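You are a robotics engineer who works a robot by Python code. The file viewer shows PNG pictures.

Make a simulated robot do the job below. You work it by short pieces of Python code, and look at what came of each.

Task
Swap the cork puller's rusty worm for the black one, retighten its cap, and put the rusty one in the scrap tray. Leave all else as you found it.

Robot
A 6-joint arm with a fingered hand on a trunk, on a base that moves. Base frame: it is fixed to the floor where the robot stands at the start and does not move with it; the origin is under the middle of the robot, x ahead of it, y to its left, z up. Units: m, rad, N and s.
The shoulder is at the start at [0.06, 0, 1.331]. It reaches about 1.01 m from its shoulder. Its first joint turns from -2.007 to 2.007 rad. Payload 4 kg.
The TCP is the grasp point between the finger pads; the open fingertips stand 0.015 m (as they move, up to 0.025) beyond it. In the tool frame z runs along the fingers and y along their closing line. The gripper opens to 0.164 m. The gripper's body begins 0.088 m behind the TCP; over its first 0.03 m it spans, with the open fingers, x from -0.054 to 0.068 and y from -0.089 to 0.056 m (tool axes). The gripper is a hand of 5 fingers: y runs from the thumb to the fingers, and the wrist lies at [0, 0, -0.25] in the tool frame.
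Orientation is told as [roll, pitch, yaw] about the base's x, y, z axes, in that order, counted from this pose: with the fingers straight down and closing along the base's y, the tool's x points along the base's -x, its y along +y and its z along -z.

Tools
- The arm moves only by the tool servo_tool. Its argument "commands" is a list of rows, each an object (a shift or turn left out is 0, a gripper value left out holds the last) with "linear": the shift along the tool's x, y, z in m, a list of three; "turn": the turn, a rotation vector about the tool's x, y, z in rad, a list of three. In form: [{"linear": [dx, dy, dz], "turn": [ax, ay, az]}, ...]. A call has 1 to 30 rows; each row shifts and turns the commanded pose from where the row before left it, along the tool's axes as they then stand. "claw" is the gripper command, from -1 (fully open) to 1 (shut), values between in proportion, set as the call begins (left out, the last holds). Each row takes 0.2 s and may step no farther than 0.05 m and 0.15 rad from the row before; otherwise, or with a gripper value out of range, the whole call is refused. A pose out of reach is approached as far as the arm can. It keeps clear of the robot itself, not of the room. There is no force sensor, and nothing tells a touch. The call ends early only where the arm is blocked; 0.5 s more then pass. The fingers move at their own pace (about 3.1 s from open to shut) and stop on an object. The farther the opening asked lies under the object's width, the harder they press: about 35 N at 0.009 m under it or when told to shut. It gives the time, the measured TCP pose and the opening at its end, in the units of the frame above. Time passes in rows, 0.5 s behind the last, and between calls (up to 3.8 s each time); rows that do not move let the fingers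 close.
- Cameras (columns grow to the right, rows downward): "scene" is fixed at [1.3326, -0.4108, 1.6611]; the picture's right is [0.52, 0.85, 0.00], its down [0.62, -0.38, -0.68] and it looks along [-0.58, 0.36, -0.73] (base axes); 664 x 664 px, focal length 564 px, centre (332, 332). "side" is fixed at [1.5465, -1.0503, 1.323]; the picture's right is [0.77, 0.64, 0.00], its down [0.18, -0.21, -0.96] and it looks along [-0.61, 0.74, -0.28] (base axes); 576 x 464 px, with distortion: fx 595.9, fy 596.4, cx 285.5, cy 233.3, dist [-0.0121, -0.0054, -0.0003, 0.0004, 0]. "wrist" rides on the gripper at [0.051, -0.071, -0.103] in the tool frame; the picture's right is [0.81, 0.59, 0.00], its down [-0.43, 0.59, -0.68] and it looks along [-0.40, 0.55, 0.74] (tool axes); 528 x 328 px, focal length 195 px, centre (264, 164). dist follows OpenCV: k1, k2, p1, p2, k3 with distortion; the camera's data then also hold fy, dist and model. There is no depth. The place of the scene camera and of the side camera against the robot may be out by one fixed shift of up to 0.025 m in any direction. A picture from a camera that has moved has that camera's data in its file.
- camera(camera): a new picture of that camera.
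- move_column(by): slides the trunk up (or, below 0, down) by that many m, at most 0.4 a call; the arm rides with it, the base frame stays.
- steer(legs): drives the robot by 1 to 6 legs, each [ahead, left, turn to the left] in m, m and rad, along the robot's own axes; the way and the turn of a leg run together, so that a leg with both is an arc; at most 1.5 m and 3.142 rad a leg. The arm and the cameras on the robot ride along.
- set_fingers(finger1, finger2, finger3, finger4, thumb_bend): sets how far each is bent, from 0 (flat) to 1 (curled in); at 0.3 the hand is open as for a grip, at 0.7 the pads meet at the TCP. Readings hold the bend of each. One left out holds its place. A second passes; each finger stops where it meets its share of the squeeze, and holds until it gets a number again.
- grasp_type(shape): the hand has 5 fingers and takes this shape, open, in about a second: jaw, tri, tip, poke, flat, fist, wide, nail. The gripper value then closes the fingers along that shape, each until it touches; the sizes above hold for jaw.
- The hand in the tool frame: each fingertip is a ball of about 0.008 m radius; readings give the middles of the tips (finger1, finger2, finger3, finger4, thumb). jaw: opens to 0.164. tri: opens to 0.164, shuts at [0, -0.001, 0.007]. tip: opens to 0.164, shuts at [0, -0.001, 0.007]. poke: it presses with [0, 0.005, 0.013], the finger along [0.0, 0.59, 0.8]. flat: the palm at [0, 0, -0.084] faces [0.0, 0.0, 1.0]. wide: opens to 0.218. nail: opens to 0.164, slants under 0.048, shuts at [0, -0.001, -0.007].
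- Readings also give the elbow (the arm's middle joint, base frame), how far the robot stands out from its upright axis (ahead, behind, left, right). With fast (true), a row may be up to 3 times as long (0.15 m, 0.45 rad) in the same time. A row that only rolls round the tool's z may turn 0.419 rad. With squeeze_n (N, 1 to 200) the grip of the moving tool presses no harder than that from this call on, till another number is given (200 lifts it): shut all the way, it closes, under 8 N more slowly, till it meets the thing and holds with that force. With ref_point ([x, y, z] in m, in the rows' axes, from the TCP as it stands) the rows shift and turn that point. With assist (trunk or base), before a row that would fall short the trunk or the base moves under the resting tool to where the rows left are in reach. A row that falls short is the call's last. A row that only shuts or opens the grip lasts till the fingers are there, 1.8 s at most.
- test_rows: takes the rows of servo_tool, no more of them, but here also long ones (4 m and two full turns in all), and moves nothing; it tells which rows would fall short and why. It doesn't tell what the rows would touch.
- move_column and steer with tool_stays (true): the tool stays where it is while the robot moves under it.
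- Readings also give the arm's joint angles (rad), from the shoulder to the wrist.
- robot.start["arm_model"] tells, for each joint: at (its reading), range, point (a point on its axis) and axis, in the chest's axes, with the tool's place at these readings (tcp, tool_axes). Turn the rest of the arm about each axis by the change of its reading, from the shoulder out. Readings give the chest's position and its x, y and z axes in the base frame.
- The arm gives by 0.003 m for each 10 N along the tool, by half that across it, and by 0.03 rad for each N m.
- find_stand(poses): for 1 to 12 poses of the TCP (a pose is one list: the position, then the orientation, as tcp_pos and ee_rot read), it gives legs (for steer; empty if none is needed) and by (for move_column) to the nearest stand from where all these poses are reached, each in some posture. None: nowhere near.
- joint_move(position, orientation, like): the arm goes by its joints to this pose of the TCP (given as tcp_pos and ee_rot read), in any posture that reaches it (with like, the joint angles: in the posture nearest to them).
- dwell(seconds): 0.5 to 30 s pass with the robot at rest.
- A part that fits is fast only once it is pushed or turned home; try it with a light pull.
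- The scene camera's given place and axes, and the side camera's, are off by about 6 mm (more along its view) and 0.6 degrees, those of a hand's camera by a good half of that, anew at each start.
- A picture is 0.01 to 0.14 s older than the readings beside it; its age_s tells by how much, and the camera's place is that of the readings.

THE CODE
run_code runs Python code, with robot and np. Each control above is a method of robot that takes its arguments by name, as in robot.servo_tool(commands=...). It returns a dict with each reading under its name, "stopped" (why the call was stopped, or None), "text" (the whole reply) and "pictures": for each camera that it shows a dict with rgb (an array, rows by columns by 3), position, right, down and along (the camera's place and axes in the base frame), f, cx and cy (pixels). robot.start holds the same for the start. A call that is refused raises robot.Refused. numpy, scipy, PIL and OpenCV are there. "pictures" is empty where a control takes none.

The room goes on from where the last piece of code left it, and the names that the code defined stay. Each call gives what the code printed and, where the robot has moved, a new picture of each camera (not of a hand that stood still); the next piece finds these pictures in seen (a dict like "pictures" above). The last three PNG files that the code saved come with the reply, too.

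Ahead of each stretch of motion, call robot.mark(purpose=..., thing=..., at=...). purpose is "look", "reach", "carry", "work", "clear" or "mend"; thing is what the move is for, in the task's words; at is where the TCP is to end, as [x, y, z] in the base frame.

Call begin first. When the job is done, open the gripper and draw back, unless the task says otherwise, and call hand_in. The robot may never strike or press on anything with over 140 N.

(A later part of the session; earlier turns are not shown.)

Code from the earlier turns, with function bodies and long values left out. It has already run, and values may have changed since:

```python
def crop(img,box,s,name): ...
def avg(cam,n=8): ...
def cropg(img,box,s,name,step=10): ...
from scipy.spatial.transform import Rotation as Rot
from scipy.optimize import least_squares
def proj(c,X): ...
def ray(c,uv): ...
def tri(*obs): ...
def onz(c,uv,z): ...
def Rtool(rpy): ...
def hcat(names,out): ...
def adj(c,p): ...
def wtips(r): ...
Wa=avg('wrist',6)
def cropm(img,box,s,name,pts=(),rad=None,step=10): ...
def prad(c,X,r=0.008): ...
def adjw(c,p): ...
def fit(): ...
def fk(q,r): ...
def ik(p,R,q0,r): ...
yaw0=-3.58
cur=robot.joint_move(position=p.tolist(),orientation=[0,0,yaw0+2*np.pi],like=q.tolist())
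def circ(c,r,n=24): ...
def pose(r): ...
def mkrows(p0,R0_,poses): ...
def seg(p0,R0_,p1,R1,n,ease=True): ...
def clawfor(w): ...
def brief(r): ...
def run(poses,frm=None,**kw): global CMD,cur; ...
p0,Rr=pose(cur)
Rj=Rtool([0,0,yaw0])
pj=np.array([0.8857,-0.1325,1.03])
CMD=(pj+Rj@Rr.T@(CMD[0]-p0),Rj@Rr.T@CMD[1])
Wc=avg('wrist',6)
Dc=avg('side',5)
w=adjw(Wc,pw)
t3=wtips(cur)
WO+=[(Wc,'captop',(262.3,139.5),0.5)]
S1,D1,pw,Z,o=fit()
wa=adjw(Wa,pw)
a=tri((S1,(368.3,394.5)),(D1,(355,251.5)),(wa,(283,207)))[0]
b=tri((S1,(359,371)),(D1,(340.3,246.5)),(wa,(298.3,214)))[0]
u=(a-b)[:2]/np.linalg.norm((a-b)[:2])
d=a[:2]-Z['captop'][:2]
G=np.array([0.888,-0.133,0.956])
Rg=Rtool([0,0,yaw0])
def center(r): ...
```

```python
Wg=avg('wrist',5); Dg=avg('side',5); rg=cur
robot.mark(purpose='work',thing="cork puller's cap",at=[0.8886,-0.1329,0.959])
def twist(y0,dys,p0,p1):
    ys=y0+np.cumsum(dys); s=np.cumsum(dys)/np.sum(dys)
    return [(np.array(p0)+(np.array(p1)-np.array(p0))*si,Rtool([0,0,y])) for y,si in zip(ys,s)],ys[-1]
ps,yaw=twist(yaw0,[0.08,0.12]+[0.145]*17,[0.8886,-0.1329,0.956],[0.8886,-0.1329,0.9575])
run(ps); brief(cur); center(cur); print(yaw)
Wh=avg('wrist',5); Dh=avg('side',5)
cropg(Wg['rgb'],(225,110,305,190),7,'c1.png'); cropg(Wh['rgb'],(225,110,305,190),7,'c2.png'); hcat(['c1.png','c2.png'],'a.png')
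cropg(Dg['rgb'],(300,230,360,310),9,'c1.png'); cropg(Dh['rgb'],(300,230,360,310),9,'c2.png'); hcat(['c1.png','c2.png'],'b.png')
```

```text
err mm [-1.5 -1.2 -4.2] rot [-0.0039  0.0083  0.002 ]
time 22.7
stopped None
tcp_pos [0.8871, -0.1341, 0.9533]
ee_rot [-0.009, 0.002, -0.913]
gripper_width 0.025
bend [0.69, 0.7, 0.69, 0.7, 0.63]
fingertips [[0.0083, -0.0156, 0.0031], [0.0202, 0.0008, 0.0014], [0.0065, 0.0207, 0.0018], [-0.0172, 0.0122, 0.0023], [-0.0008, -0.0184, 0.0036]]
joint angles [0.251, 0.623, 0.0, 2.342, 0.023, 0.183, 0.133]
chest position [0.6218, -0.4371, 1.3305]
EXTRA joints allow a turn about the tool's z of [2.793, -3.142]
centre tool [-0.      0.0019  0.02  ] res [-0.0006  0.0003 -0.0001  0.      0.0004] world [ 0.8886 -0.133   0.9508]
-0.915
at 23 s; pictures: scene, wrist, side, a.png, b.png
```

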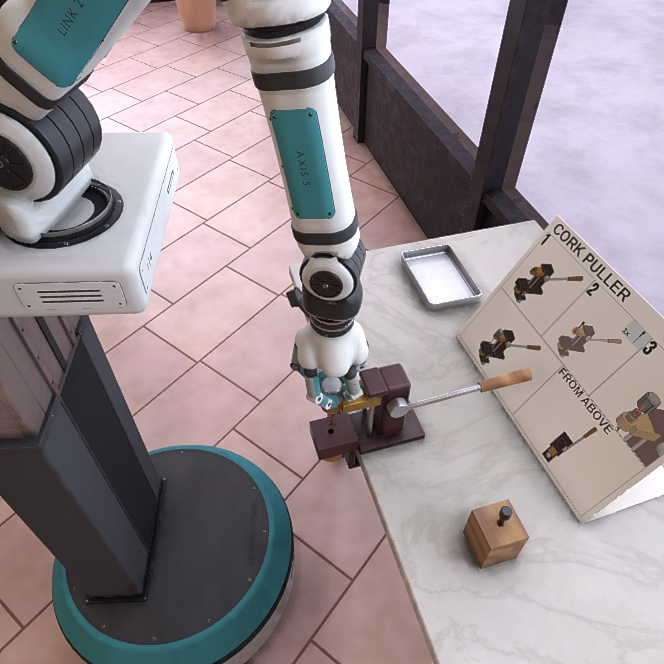

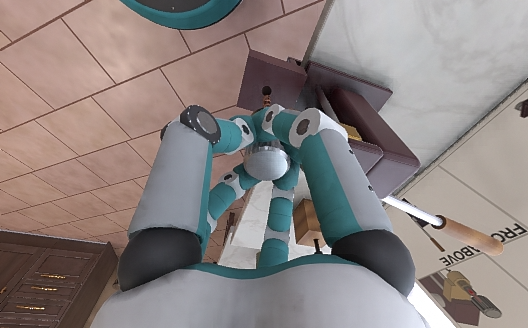

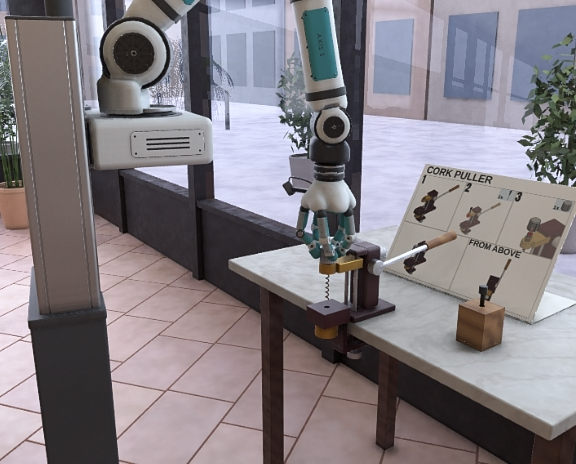

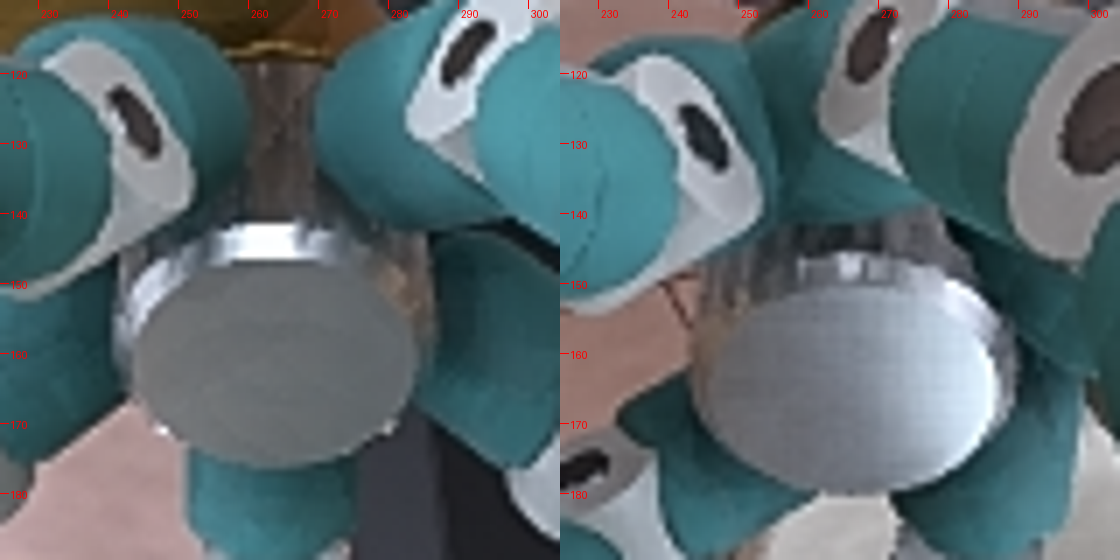

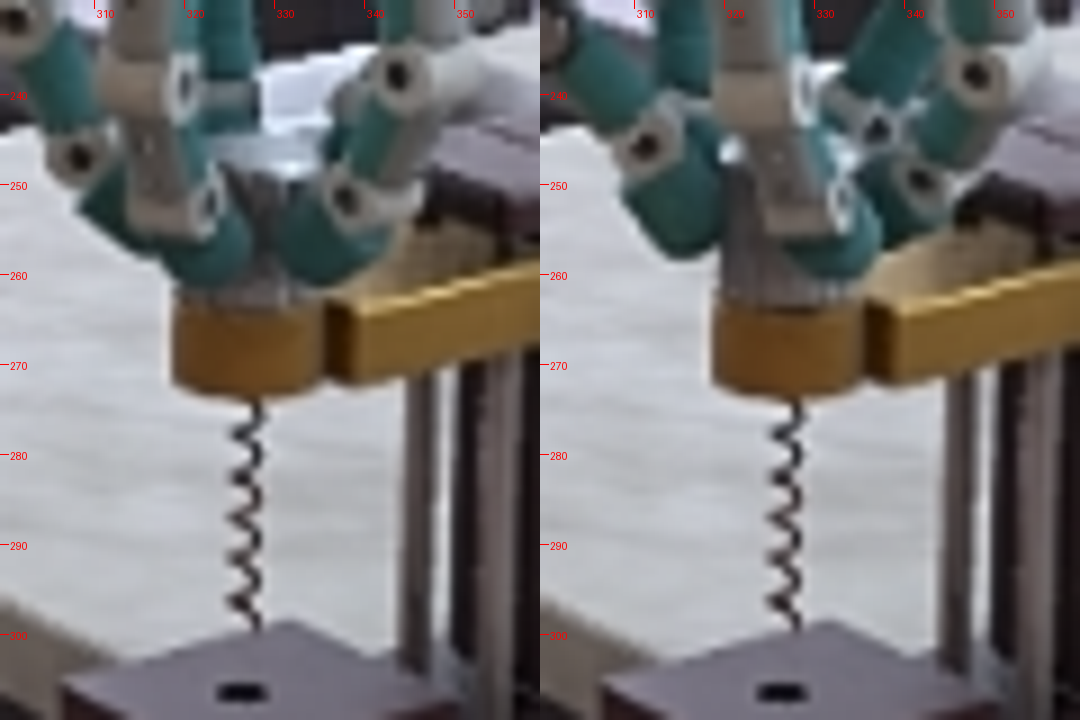

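```python
def twist2(y0,dys,axis,z0,z1,off0,off1=None):
    off1=off0 if off1 is None else off1
    ys=y0+np.cumsum(dys); s=np.cumsum(dys)/np.sum(dys); out=[]
    for y,si in zip(ys,s):
        R=Rtool([0,0,y]); off=np.array(off0)*(1-si)+np.array(off1)*si
        out.append((np.r_[axis,z0+(z1-z0)*si]-R@np.r_[off,0],R))
    return out,ys[-1]
AX=np.array([0.8886,-0.1329])
ps,yaw=twist2(yaw,[0.1]+[0.145]*19+[0.1],AX,0.957,0.958,[0,0.0012])
run(ps,claw=1,squeeze_n=16); brief(cur); center(cur); print(yaw)
Wh=avg('wrist',5); Dh=avg('side',5)
cropg(Wg['rgb'],(225,110,305,190),7,'c1.png'); cropg(Wh['rgb'],(225,110,305,190),7,'c2.png'); hcat(['c1.png','c2.png'],'a.png')
cropg(Dg['rgb'],(300,230,360,310),9,'c1.png'); cropg(Dh['rgb'],(300,230,360,310),9,'c2.png'); hcat(['c1.png','c2.png'],'b.png')
```

```text
err mm [ 3.1297 -3.1426 -0.4   ] rot [-0.0054  0.0017  0.005 ]
time 27.4
stopped None
tcp_pos [0.8928, -0.1355, 0.9576]
ee_rot [0.004, 0.004, 2.045]
gripper_width 0.025
bend [0.71, 0.66, 0.63, 0.68, 0.64]
fingertips [[0.0145, 0.0113, 0.0013], [0.0003, 0.0224, 0.0039], [-0.0234, 0.01, 0.0057], [-0.0086, -0.0179, 0.0029], [-0.0004, -0.0175, 0.0041]]
joint angles [0.253, 0.613, 0.0, 2.34, -0.028, 0.192, -2.777]
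chest position [0.6231, -0.4396, 1.3304]
EXTRA joints allow a turn about the tool's z of [5.76, -0.175]
centre tool [-0.0042  0.0024  0.0206] res [ 0.0001 -0.0001  0.      0.0002 -0.0003] world [ 0.8887 -0.1329  0.954 ]
2.04
at 27 s; pictures: scene, wrist, side, a.png, b.png
```

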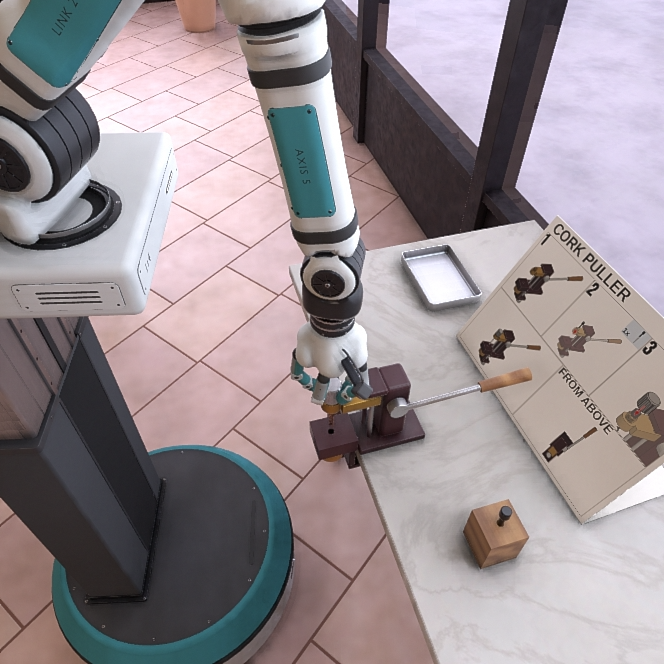

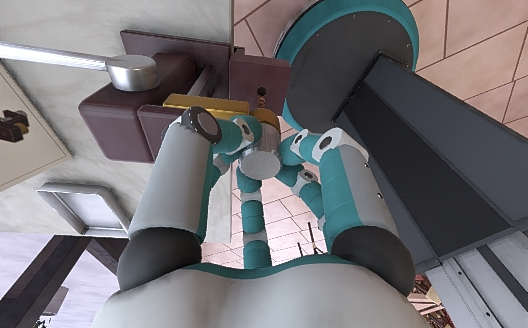

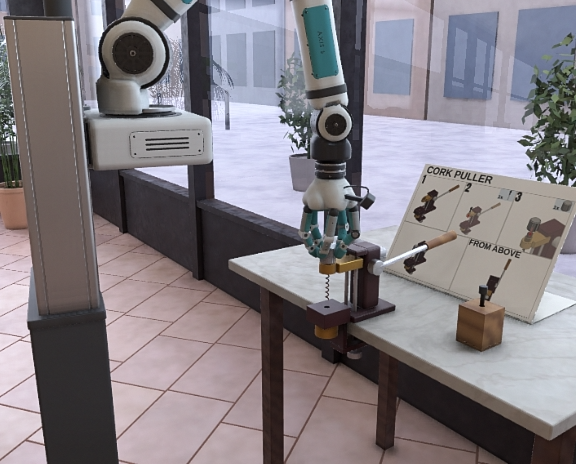

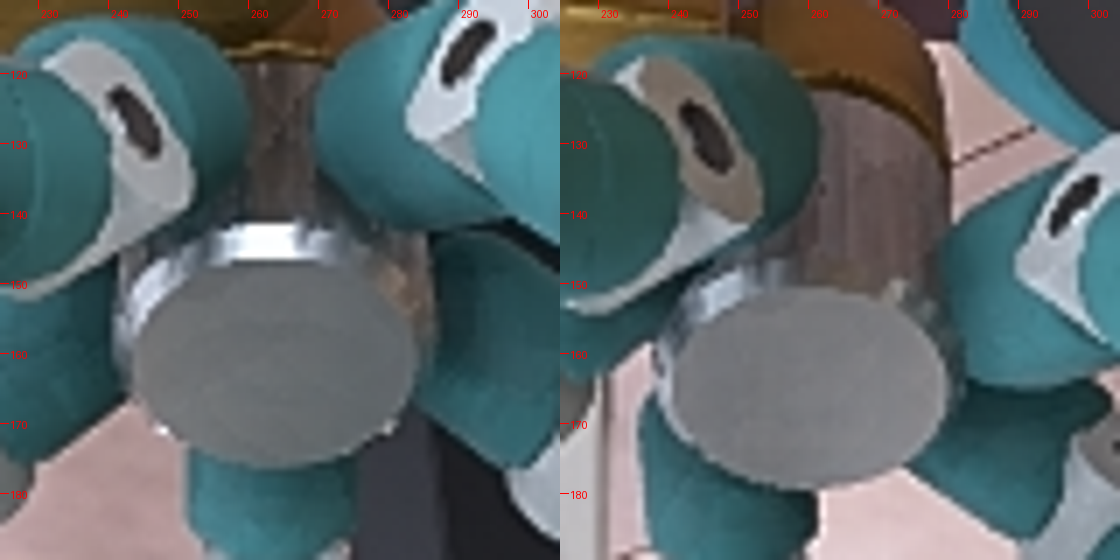

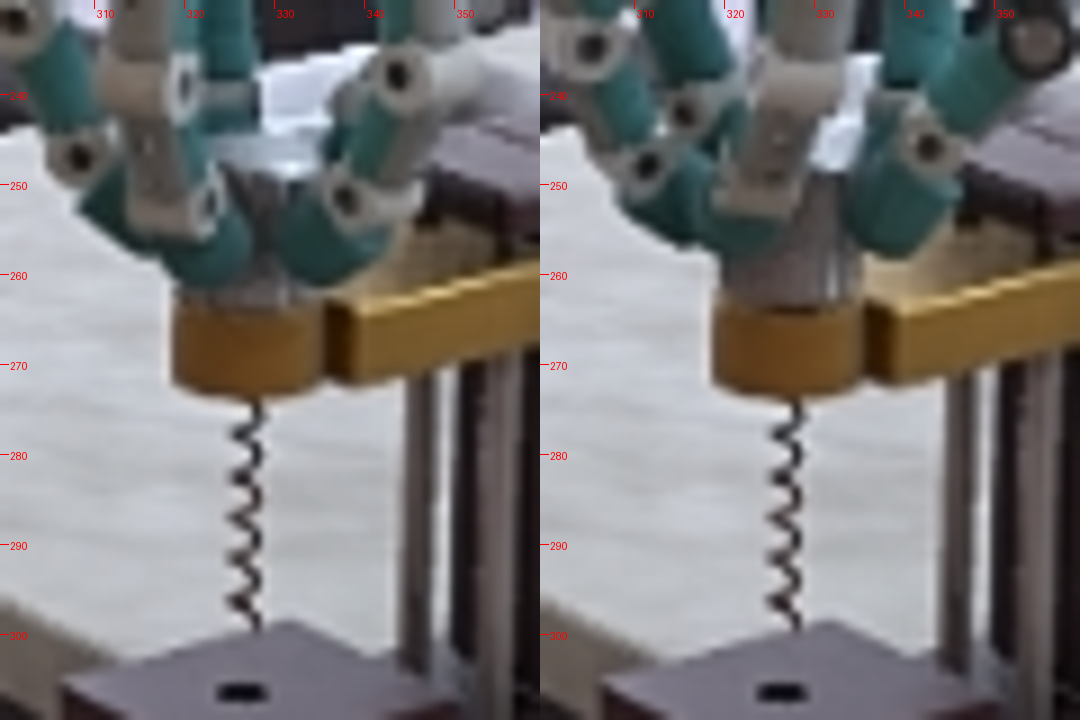

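```python
pg,Rg_=pose(rg)
WT={'position':Rg_.T@(Wg['position']-pg),'right':Rg_.T@Wg['right'],'down':Rg_.T@Wg['down'],'along':Rg_.T@Wg['along'],'f':Wg['f'],'cx':264.,'cy':164.}
print(WT)
WTa=adjw(WT,pw)
def onaxis(c,uv,xy):
    d=ray(c,uv); o=c['position']; t=(np.array(xy)-o[:2])@d[:2]/(d[:2]@d[:2]); return o+t*d
for uv,c,z in [((263.7,161.5),(0,-0.0005),0.9549),((266.5,165.3),(0,0.0019),0.9533),((260.7,164.7),(-0.0042,0.0024),0.9576)]:
    X=onaxis(WTa,uv,c); print(X,z-X[2])
for I in (Dg,Dh): print(I['rgb'][258:269,324:332].astype(float).mean(1).round(0).T)
cropg(Wh['rgb'],(215,60,315,190),8,'a.png')
```

```text
{'position': array([ 0.0518, -0.0704, -0.1033]), 'right': array([0.8078, 0.5894, 0.0007]), 'down': array([-0.4335,  0.595 , -0.6768]), 'along': array([-0.3993,  0.5464,  0.7362]), 'f': 194.8, 'cx': 264.0, 'cy': 164.0}
[-0.0001 -0.0006 -0.0065] 0.9613854405560937
[ 0.0003  0.0021 -0.0082] 0.9615073790628192
[-0.0046  0.0021 -0.0045] 0.9621304827457791
[[45. 49. 56. 68. 86. 90. 79. 87. 90. 93. 95.]
 [60. 59. 61. 68. 81. 80. 62. 63. 62. 61. 62.]
 [62. 61. 62. 69. 80. 76. 49. 38. 30. 27. 27.]]
[[ 75.  82.  84.  87.  90.  82.  62.  94.  98. 100. 100.]
 [ 70.  74.  74.  77.  78.  68.  42.  66.  66.  66.  66.]
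 [ 69.  73.  74.  76.  76.  61.  25.  38.  32.  29.  29.]]
at 27 s; pictures: a.png
```

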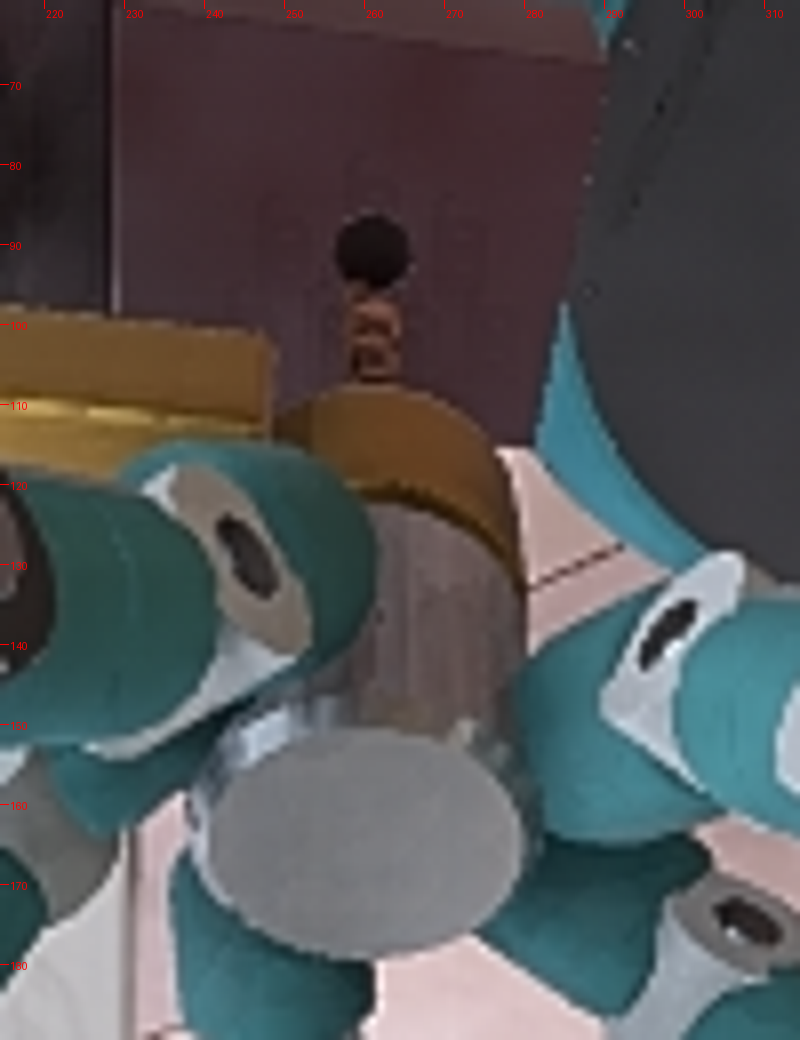

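```python
pm,Rm=pose(cur)
tgt=np.array([CMD[0][0]*0.3+pm[0]*0.7,CMD[0][1]*0.3+pm[1]*0.7,0.9615])
run(seg(*CMD,tgt,CMD[1],2)); brief(cur); center(cur)
Wh=avg('wrist',5); Dh=avg('side',5)
cropg(Wh['rgb'],(225,110,305,190),7,'c1.png'); cropg(Dh['rgb'],(300,230,360,310),9,'c2.png'); hcat(['c1.png','c2.png'],'b.png')
print(Dh['rgb'][258:269,324:332].astype(float).mean(1).round(0).T)
```

```text
err mm [ 1.1389 -1.3428 -3.4   ] rot [-0.0054  0.0017  0.005 ]
time 28.3
stopped None
tcp_pos [0.893, -0.1359, 0.9581]
ee_rot [0.004, 0.004, 2.045]
gripper_width 0.0249
bend [0.71, 0.66, 0.63, 0.68, 0.64]
fingertips [[0.0145, 0.0113, 0.0013], [0.0003, 0.0224, 0.0039], [-0.0234, 0.01, 0.0057], [-0.0086, -0.0179, 0.0029], [-0.0004, -0.0175, 0.0041]]
joint angles [0.258, 0.609, 0.0, 2.344, -0.024, 0.192, -2.786]
chest position [0.6228, -0.4375, 1.3301]
EXTRA joints allow a turn about the tool's z of [5.76, -0.175]
centre tool [-0.0042  0.0024  0.0206] res [ 0.0001 -0.0001  0.      0.0002 -0.0003] world [ 0.8889 -0.1333  0.9545]
[[ 80.  85.  86.  89.  92.  84.  62.  95.  99. 100. 100.]
 [ 73.  77.  76.  79.  80.  70.  43.  68.  67.  66.  66.]
 [ 74.  77.  77.  79.  79.  63.  25.  39.  32.  30.  30.]]
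at 28 s; pictures: scene, wrist, side, b.png
```

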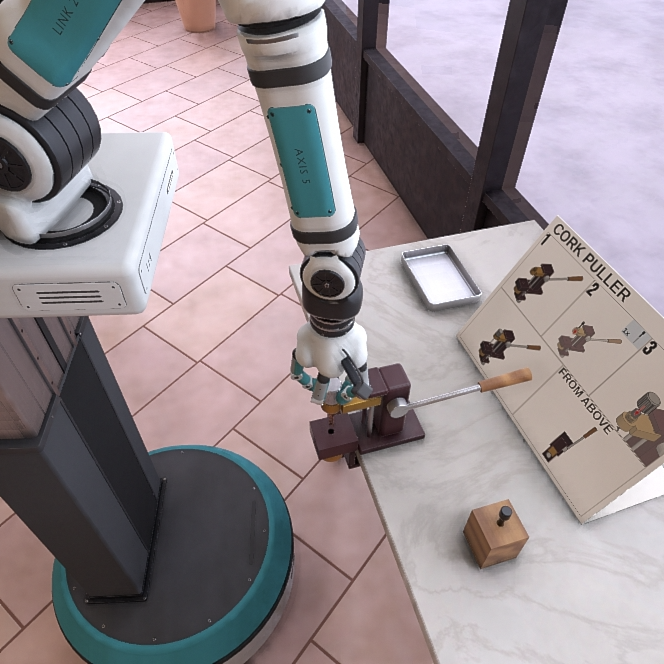

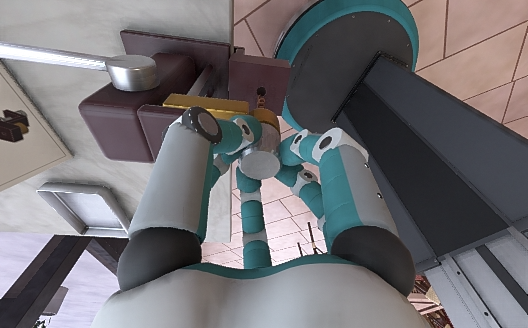

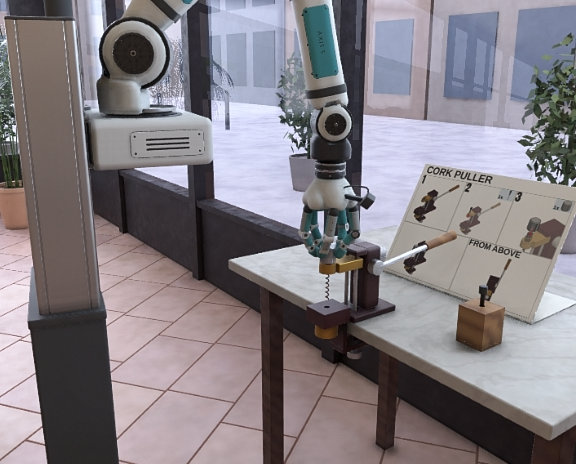

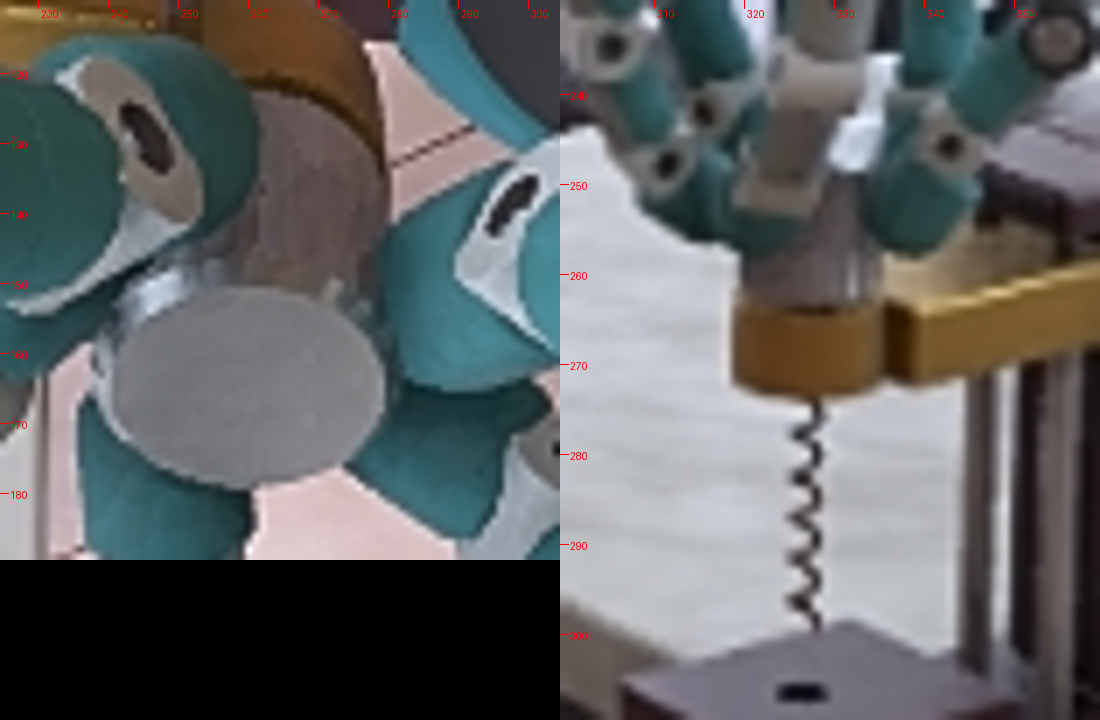

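```python
def mkrows(p0,R0_,poses):
    rows=[]; p,R=p0,R0_
    for pn,Rn in poses:
        rows.append({'linear':(np.round(R.T@(pn-p),7)+0.0).tolist(),'turn':(np.round(Rot.from_matrix(R.T@Rn).as_rotvec(),7)+0.0).tolist()}); p,R=pn,Rn
    return rows
AX=np.array([0.8887,-0.1329])
robot.mark(purpose='work',thing="cork puller's cap",at=[0.8887,-0.1329,0.958])
P_=np.r_[AX,0.959]
ps=[(np.r_[CMD[0][:2],0.959],CMD[1]),(np.r_[(CMD[0][:2]+AX)/2,0.959],CMD[1]),(P_,CMD[1])]
ys=yaw-np.cumsum([0.2]+[0.4]*13+[0.22]); yaw=ys[-1]
ps+=[(P_,Rtool([0,0,y])) for y in ys]
ps+=[(np.r_[AX,0.957],ps[-1][1])]
run(ps,claw=clawfor(0.046)); brief(cur); center(cur)
run([CMD],claw=1,squeeze_n=9); brief(cur); center(cur); print(yaw)
```

```text
err mm [-0.6 -0.2 -0.7] rot [-0.0004 -0.0009 -0.0042]
time 32.6
stopped None
tcp_pos [0.8881, -0.1331, 0.9563]
ee_rot [0.0, 0.001, 2.699]
gripper_width 0.0467
bend [0.59, 0.59, 0.59, 0.59, 0.58]
fingertips [[0.03, -0.0096, 0.0056], [0.0186, 0.0247, 0.0079], [-0.0179, 0.0251, 0.0061], [-0.0287, -0.0103, 0.0065], [0.0007, -0.0312, 0.0063]]
joint angles [0.25, 0.611, 0.0, 2.346, -0.007, 0.182, 2.836]
chest position [0.6215, -0.4391, 1.3322]
EXTRA joints allow a turn about the tool's z of [0.175, -5.76]
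centre tool [ 0.0004 -0.0002  0.031 ] res [ 0.0001 -0.0002  0.0002 -0.0002  0.0001] world [ 0.8885 -0.1331  0.9498]
err mm [-0.3 -0.2 -0.5] rot [ 0.0005 -0.0013  0.0008]
time 33.9
stopped None
tcp_pos [0.8884, -0.1331, 0.9565]
ee_rot [-0.001, 0.001, 2.704]
gripper_width 0.0265
bend [0.64, 0.64, 0.63, 0.62, 0.63]
fingertips [[0.0198, -0.0076, 0.0063], [0.0122, 0.0164, 0.007], [-0.0136, 0.0172, 0.007], [-0.0221, -0.0079, 0.0071], [0.0001, -0.0221, 0.0074]]
joint angles [0.25, 0.611, 0.0, 2.346, -0.009, 0.183, 2.834]
chest position [0.6215, -0.4393, 1.3322]
EXTRA joints allow a turn about the tool's z of [0.175, -5.76]
centre tool [-0.0012 -0.0007  0.0218] res [ 0.0003 -0.0001 -0.0001  0.0003 -0.0004] world [ 0.8876 -0.132   0.9495]
-3.58
at 34 s; pictures: scene, wrist, side
```

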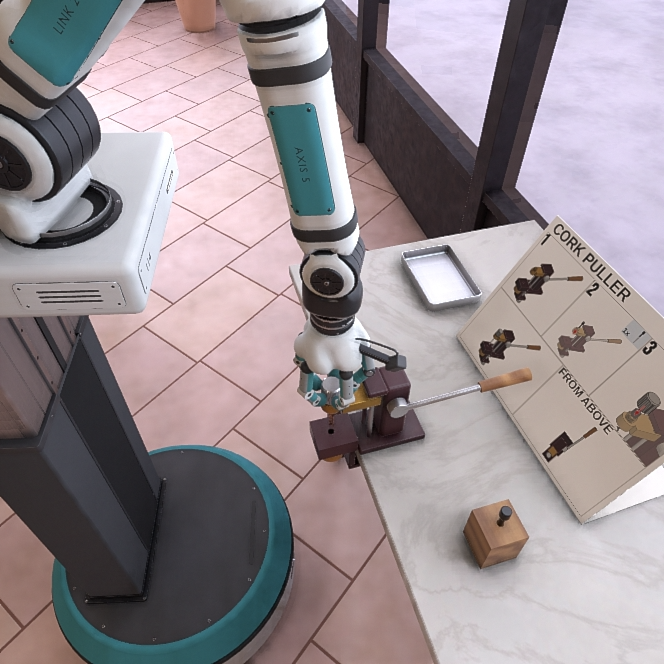

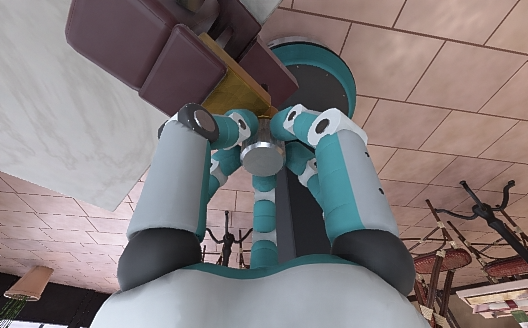

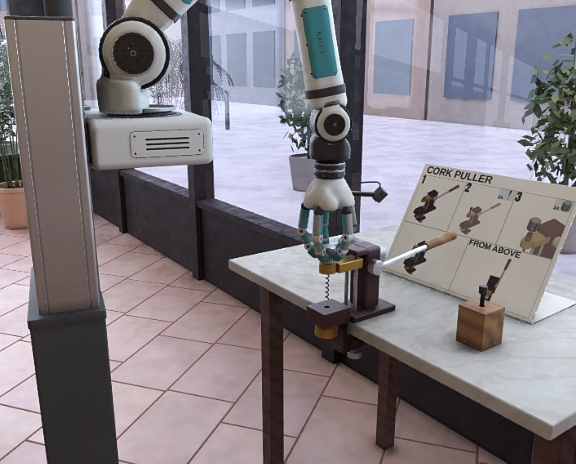

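```python
Wg2=avg('wrist',4)
AX=np.array([0.8884,-0.1327])
ps,yaw=twist2(yaw,[0.08,0.12]+[0.147]*22+[0.1],AX,0.9575,0.9595,[0,0])
run(ps); brief(cur); center(cur); print(yaw)
Wh=avg('wrist',5); Dh=avg('side',5)
cropg(Wh['rgb'],(225,110,305,190),7,'c1.png'); cropg(Dh['rgb'],(300,230,360,310),9,'c2.png'); hcat(['c1.png','c2.png'],'b.png')
print(Dh['rgb'][258:269,324:332].astype(float).mean(1).round(0).T)
```

```text
err mm [-0.9  1.3 -3. ] rot [-0.0019  0.0031  0.    ]
time 39.4
stopped None
tcp_pos [0.8875, -0.1314, 0.9565]
ee_rot [-0.002, 0.003, -0.046]
gripper_width 0.0259
bend [0.64, 0.64, 0.64, 0.64, 0.63]
fingertips [[0.0197, -0.0058, 0.0074], [0.0121, 0.0151, 0.0065], [-0.0119, 0.0168, 0.0071], [-0.0196, -0.0059, 0.0065], [0.0007, -0.0215, 0.0066]]
joint angles [0.248, 0.609, 0.0, 2.346, 0.01, 0.188, -0.719]
chest position [0.6211, -0.4387, 1.3322]
EXTRA joints allow a turn about the tool's z of [3.665, -2.269]
centre tool [-0.0003 -0.0008  0.0205] res [ 0.0001 -0.0004  0.0006 -0.0005  0.0003] world [ 0.8877 -0.1322  0.9497]
-0.046000000000001595
[[52. 58. 71. 84. 89. 70. 55. 91. 93. 96. 99.]
 [55. 57. 67. 76. 79. 57. 36. 65. 62. 64. 65.]
 [55. 57. 66. 75. 76. 47. 17. 37. 29. 28. 29.]]
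at 39 s; pictures: scene, wrist, side, b.png
```

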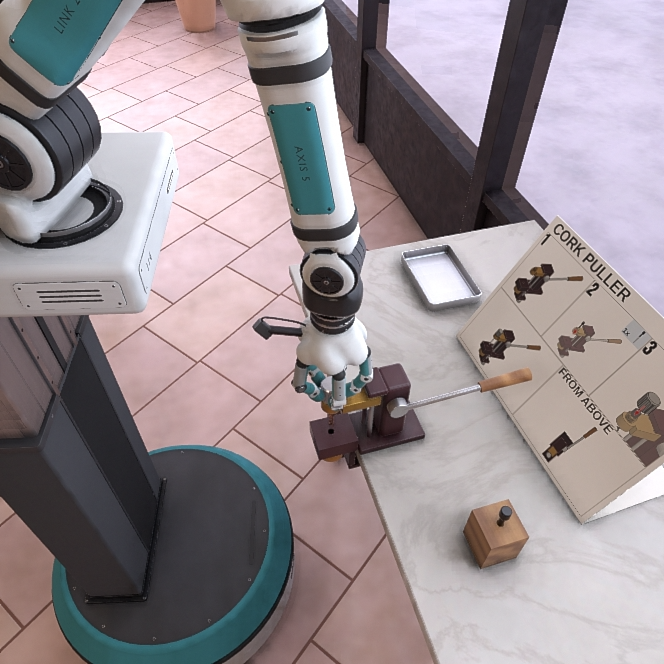

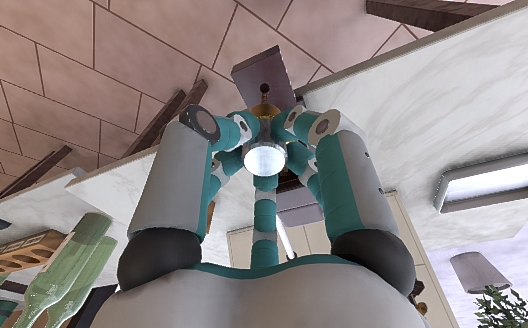

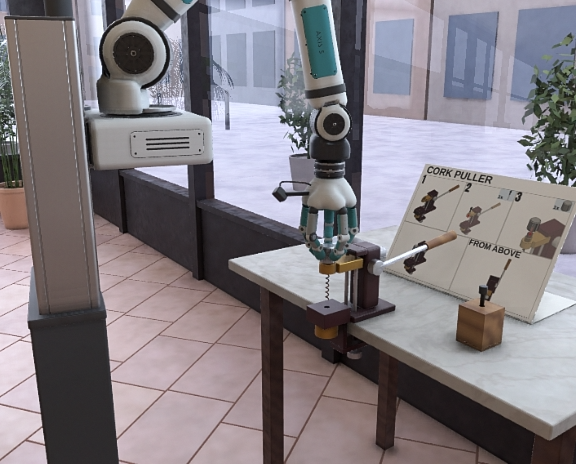

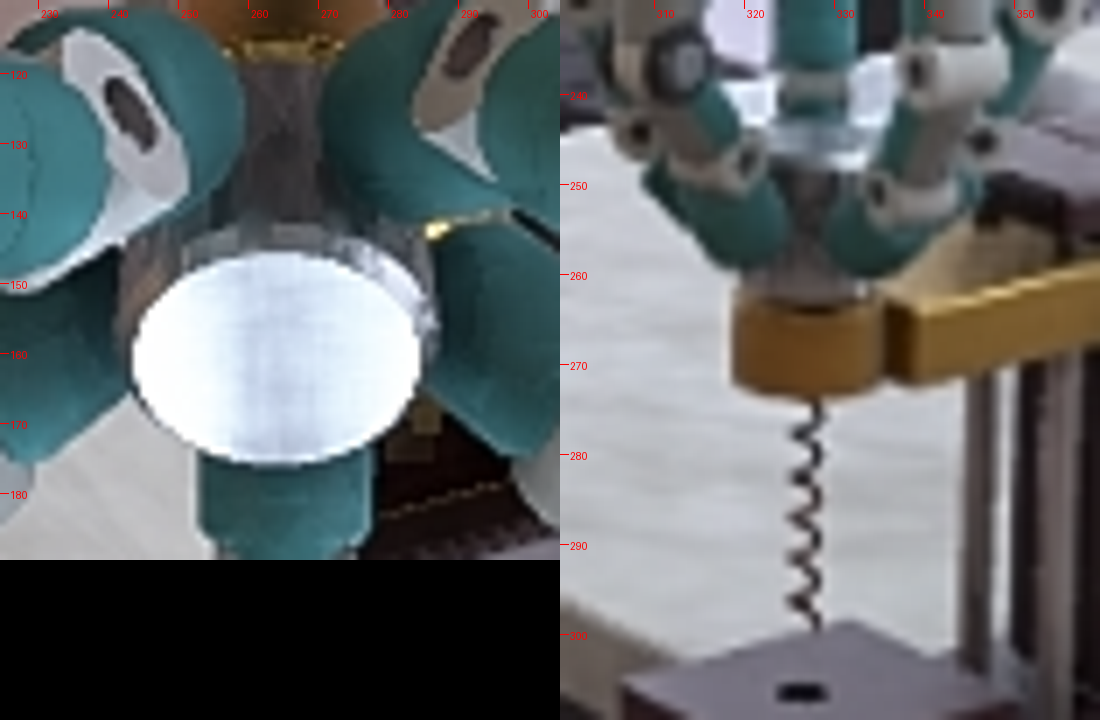

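```python
Wh=avg('wrist',16)
def enh(img,box,s,name,lo=20,hi=200):
    a=np.clip((img.astype(float)-lo)/(hi-lo),0,1)**0.8*255
    cropg(a.astype(np.uint8),box,s,name)
enh(Wg2['rgb'],(238,105,292,182),11,'c1.png'); enh(Wh['rgb'],(238,105,292,182),11,'c2.png'); hcat(['c1.png','c2.png'],'a.png')
for W,uv in((Wg2,None),(Wh,None)):
    print(W['rgb'][170:180,262:267].astype(float).mean((1,2)).round(0), W['rgb'][140:150,262:267].astype(float).mean((1,2)).round(0))
Dh=avg('side',12)
cropg(Dg['rgb'],(312,240,342,280),16,'c1.png'); cropg(Dh['rgb'],(312,240,342,280),16,'c2.png'); hcat(['c1.png','c2.png'],'b.png')
```

```text
[107. 107. 106. 106. 107. 107.  92.  72.  75.  77.] [ 71.  69. 237. 252. 249. 250. 254.  92. 101. 106.]
[214. 208. 202. 199. 198. 211. 100.  48.  58.  60.] [ 52.  56.  91.  88.  92.  89. 208. 223. 221. 220.]
at 39 s; pictures: a.png, b.png
```

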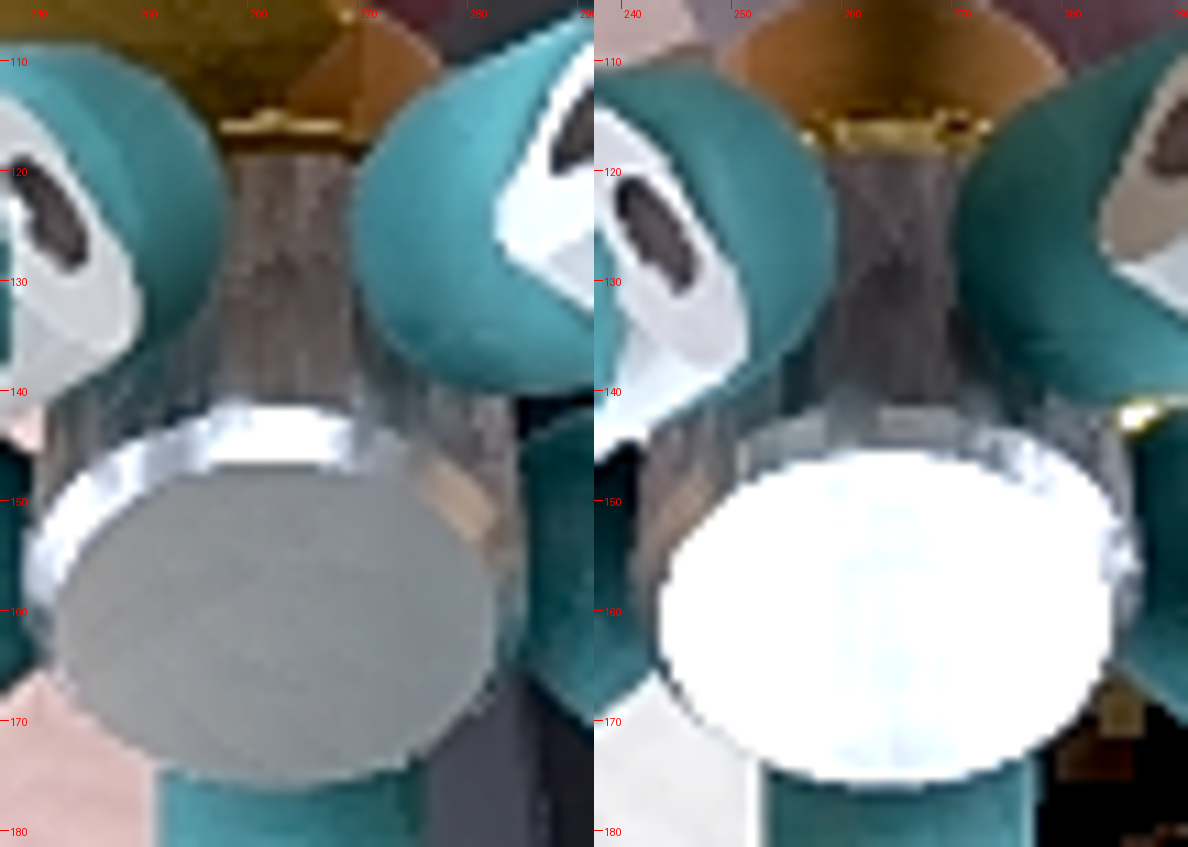

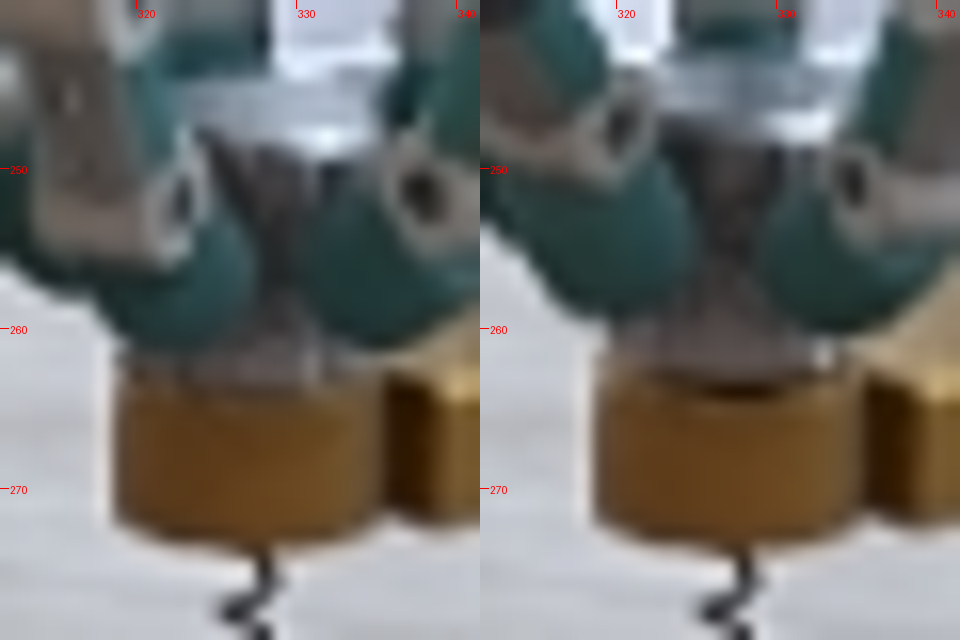

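```python
AX=np.array([0.8884,-0.1324])
ps,yaw=twist2(yaw,[0.08]+[0.147]*13+[0.1],AX,0.9595,0.9600,[-0.0003,-0.0006])
run(ps); brief(cur); center(cur); print(yaw)
Wh=avg('wrist',5); Dh=avg('side',8)
cropg(Wh['rgb'],(225,110,305,190),7,'c1.png'); cropg(Dh['rgb'],(300,230,360,310),9,'c2.png'); hcat(['c1.png','c2.png'],'b.png')
print(Dh['rgb'][258:269,324:332].astype(float).mean(1).round(0).T)
```

```text
err mm [ 0.9968  1.1409 -0.7   ] rot [-0.0026 -0.0036 -0.001 ]
time 42.9
stopped None
tcp_pos [0.889, -0.1318, 0.9593]
ee_rot [-0.002, 0.004, 2.044]
gripper_width 0.0253
bend [0.64, 0.64, 0.64, 0.63, 0.64]
fingertips [[0.0191, -0.0062, 0.0056], [0.0121, 0.0151, 0.0065], [-0.0114, 0.0163, 0.0063], [-0.0212, -0.0066, 0.0066], [-0.0002, -0.0208, 0.007]]
joint angles [0.248, 0.606, 0.0, 2.349, -0.012, 0.185, -2.787]
chest position [0.6215, -0.4389, 1.3322]
EXTRA joints allow a turn about the tool's z of [5.76, -0.175]
centre tool [-0.001  -0.0008  0.0205] res [ 0.0003  0.0001 -0.0004  0.0006 -0.0005] world [ 0.8893 -0.1306  0.9529]
2.0449999999999986
[[40. 40. 47. 68. 78. 50. 58. 93. 94. 97. 97.]
 [56. 52. 52. 66. 68. 35. 39. 67. 63. 64. 64.]
 [55. 51. 50. 62. 62. 24. 19. 38. 29. 28. 28.]]
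at 43 s; pictures: scene, wrist, side, b.png
```

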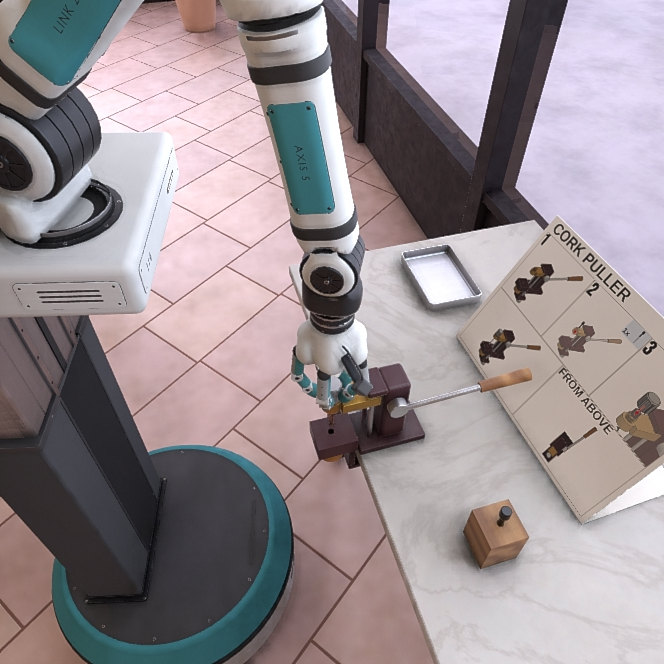

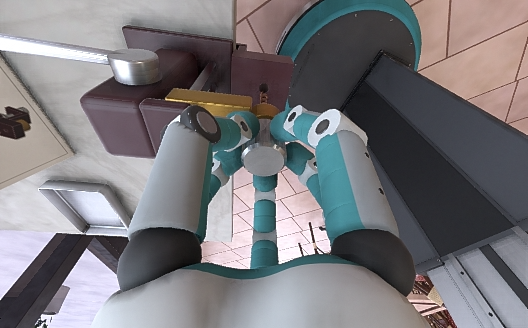

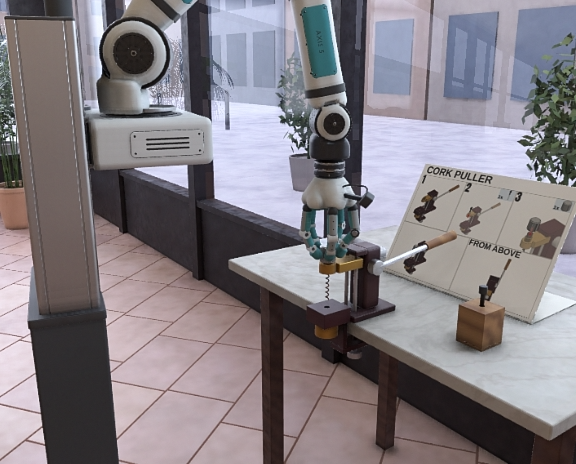

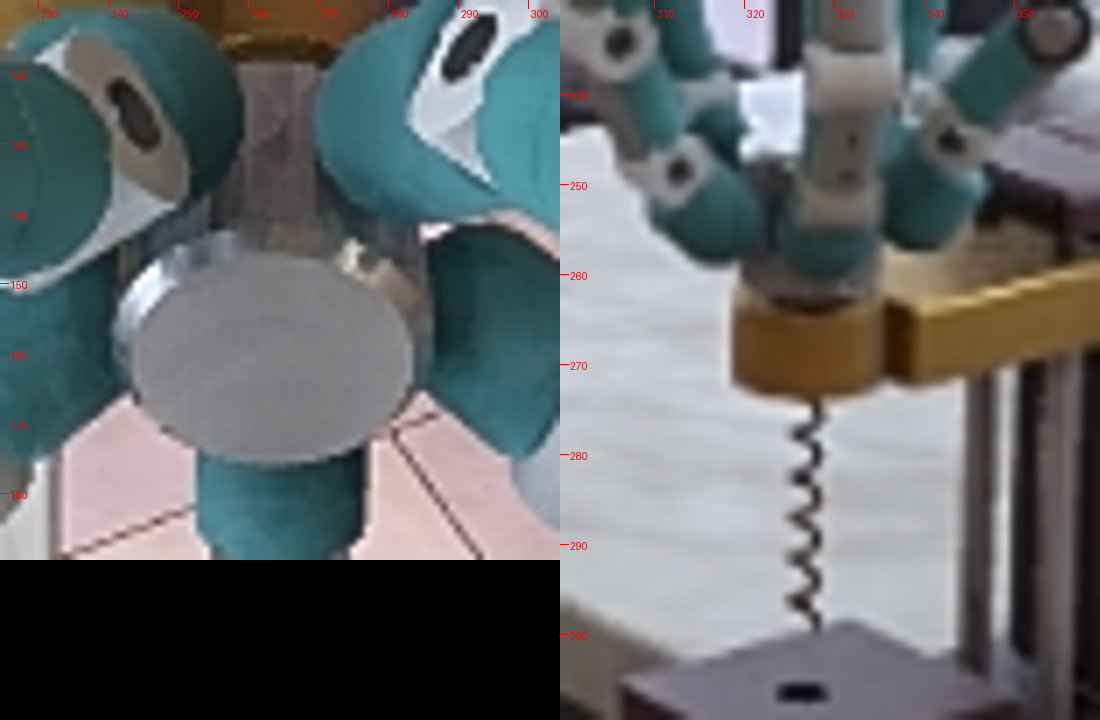

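```python
Rv=Rtool([0,0,yaw])
CAPREST=np.array([0.70,0.06])
robot.mark(purpose='carry',thing="cork puller's cap",at=[0.70,0.06,0.8235])
p0=CMD[0].copy(); p0[:2]-=0.0005
ps=[(p0+[0,0,dz],Rv) for dz in (0.003,0.008,0.016,0.027,0.04)]
run(ps); print(cur['tcp_pos'],cur['gripper_width'])
assert cur['tcp_pos'][2]>0.997 and cur['gripper_width']>0.02
Wl=avg('wrist',3); Dl=avg('side',4)
cropg(Wl['rgb'],(225,70,305,190),7,'c1.png'); cropg(Dl['rgb'],(300,210,360,310),9,'c2.png'); hcat(['c1.png','c2.png'],'b.png')
```

```text
err mm [ 0.6968 -0.8591 -0.9   ] rot [-0.0009 -0.0027 -0.001 ]
[0.8882, -0.1343, 0.9991] 0.0205
at 45 s; pictures: scene, wrist, side, b.png
```

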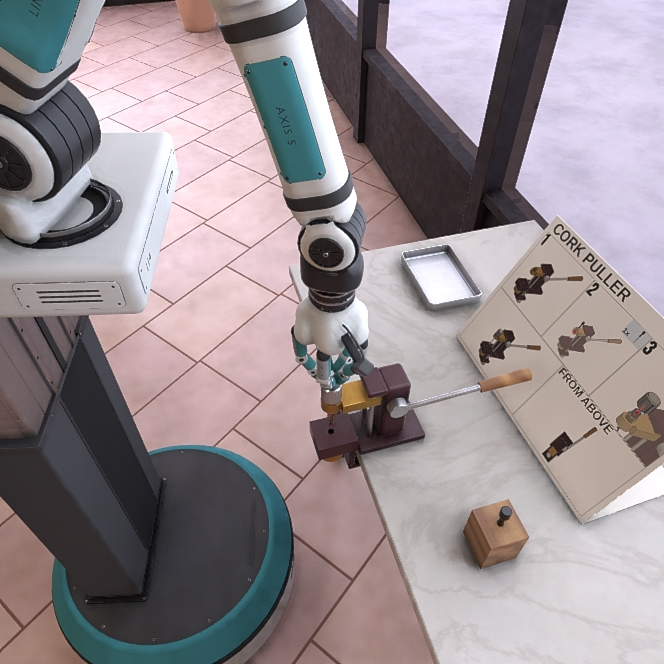

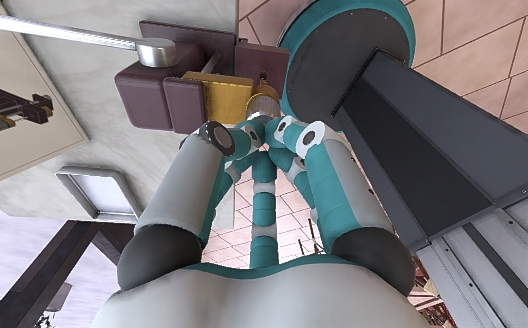

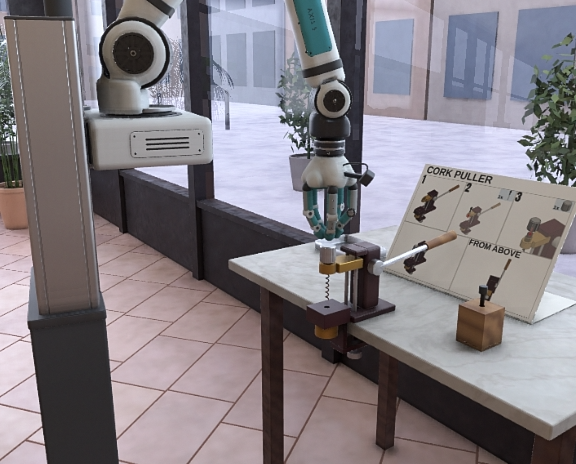

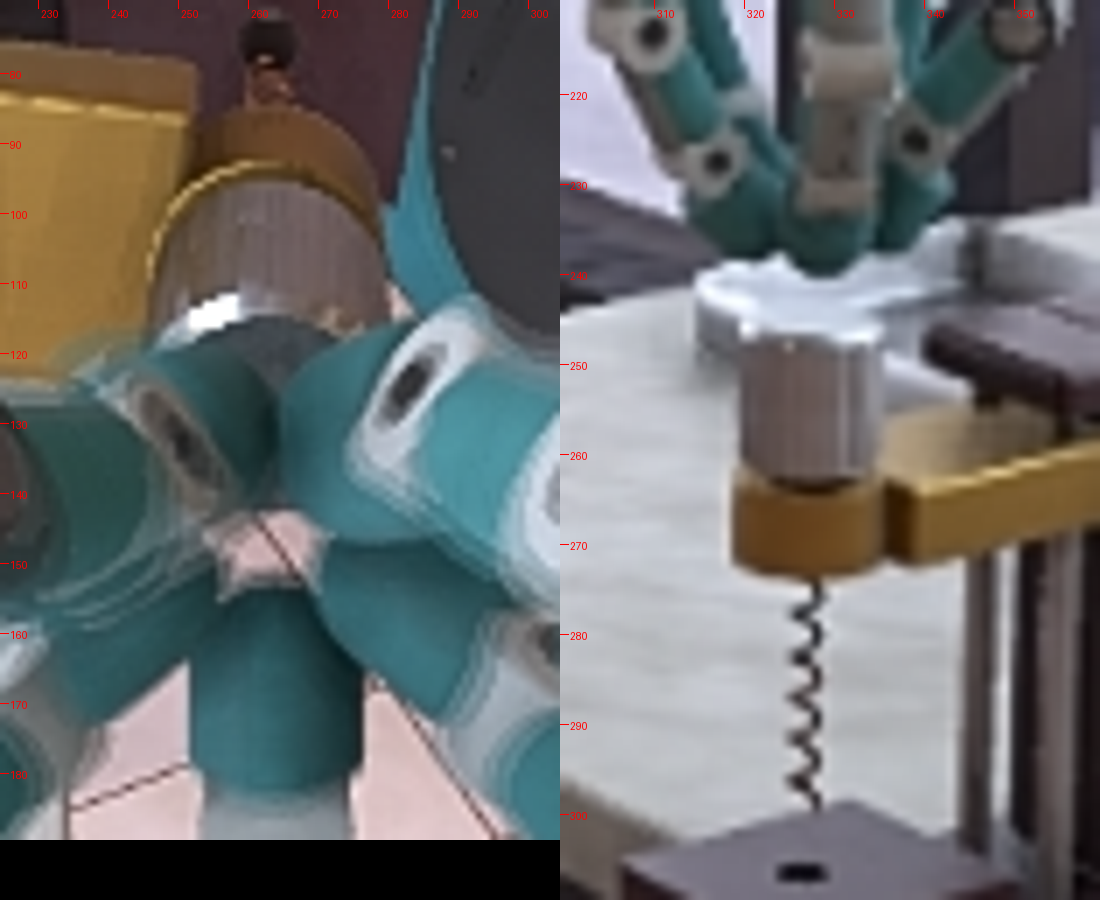

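```python
Dl=avg('side',10); print(Dl['rgb'][258:269,324:332].astype(float).mean(1).round(0).T)
AX=np.array([0.8884,-0.1327])
robot.mark(purpose='mend',thing="cork puller's cap",at=[0.8884,-0.1327,0.958])
p0=CMD[0].copy()
ys=yaw-np.cumsum([0.2]+[0.4]*12); 
ps=[(p0,Rtool([0,0,y])) for y in ys]
ps2,yaw=twist(ys[-1],[-0.14,-0.14,-0.14,-0.12,-0.085],p0,np.r_[AX,0.958])
run(ps+ps2,claw=clawfor(0.046)); print(cur['tcp_pos'],cur['gripper_width'])
run([CMD],claw=1,squeeze_n=10); brief(cur); center(cur); print(yaw)
Wg3=avg('wrist',4)
```

```text
[[105. 105. 104. 104. 103.  59.  59.  98. 100. 101. 101.]
 [ 92.  92.  90.  90.  89.  44.  38.  70.  67.  66.  67.]
 [ 91.  90.  88.  87.  84.  33.  18.  40.  32.  30.  29.]]
err mm [ 1.1 -1.3  0.4] rot [-0.0013 -0.0005 -0.0002]
[0.8895, -0.134, 0.9584] 0.0459
err mm [ 0.7 -1.1  0.8] rot [-0.0013 -0.0005  0.0018]
time 50.3
stopped None
tcp_pos [0.8891, -0.1338, 0.9588]
ee_rot [0.001, 0.001, 2.705]
gripper_width 0.0269
bend [0.64, 0.64, 0.63, 0.62, 0.63]
fingertips [[0.0187, -0.0075, 0.0077], [0.0117, 0.0166, 0.0068], [-0.0134, 0.0173, 0.0073], [-0.0218, -0.0072, 0.007], [0.0008, -0.0226, 0.007]]
joint angles [0.25, 0.609, 0.0, 2.346, -0.01, 0.187, 2.831]
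chest position [0.6214, -0.4393, 1.3322]
EXTRA joints allow a turn about the tool's z of [0.175, -5.76]
centre tool [-0.0014 -0.0008  0.0216] res [-0.0004  0.0002  0.0001 -0.0002  0.0004] world [ 0.8881 -0.1325  0.9516]
-3.5800000000000014
at 50 s; pictures: scene, wrist, side
```

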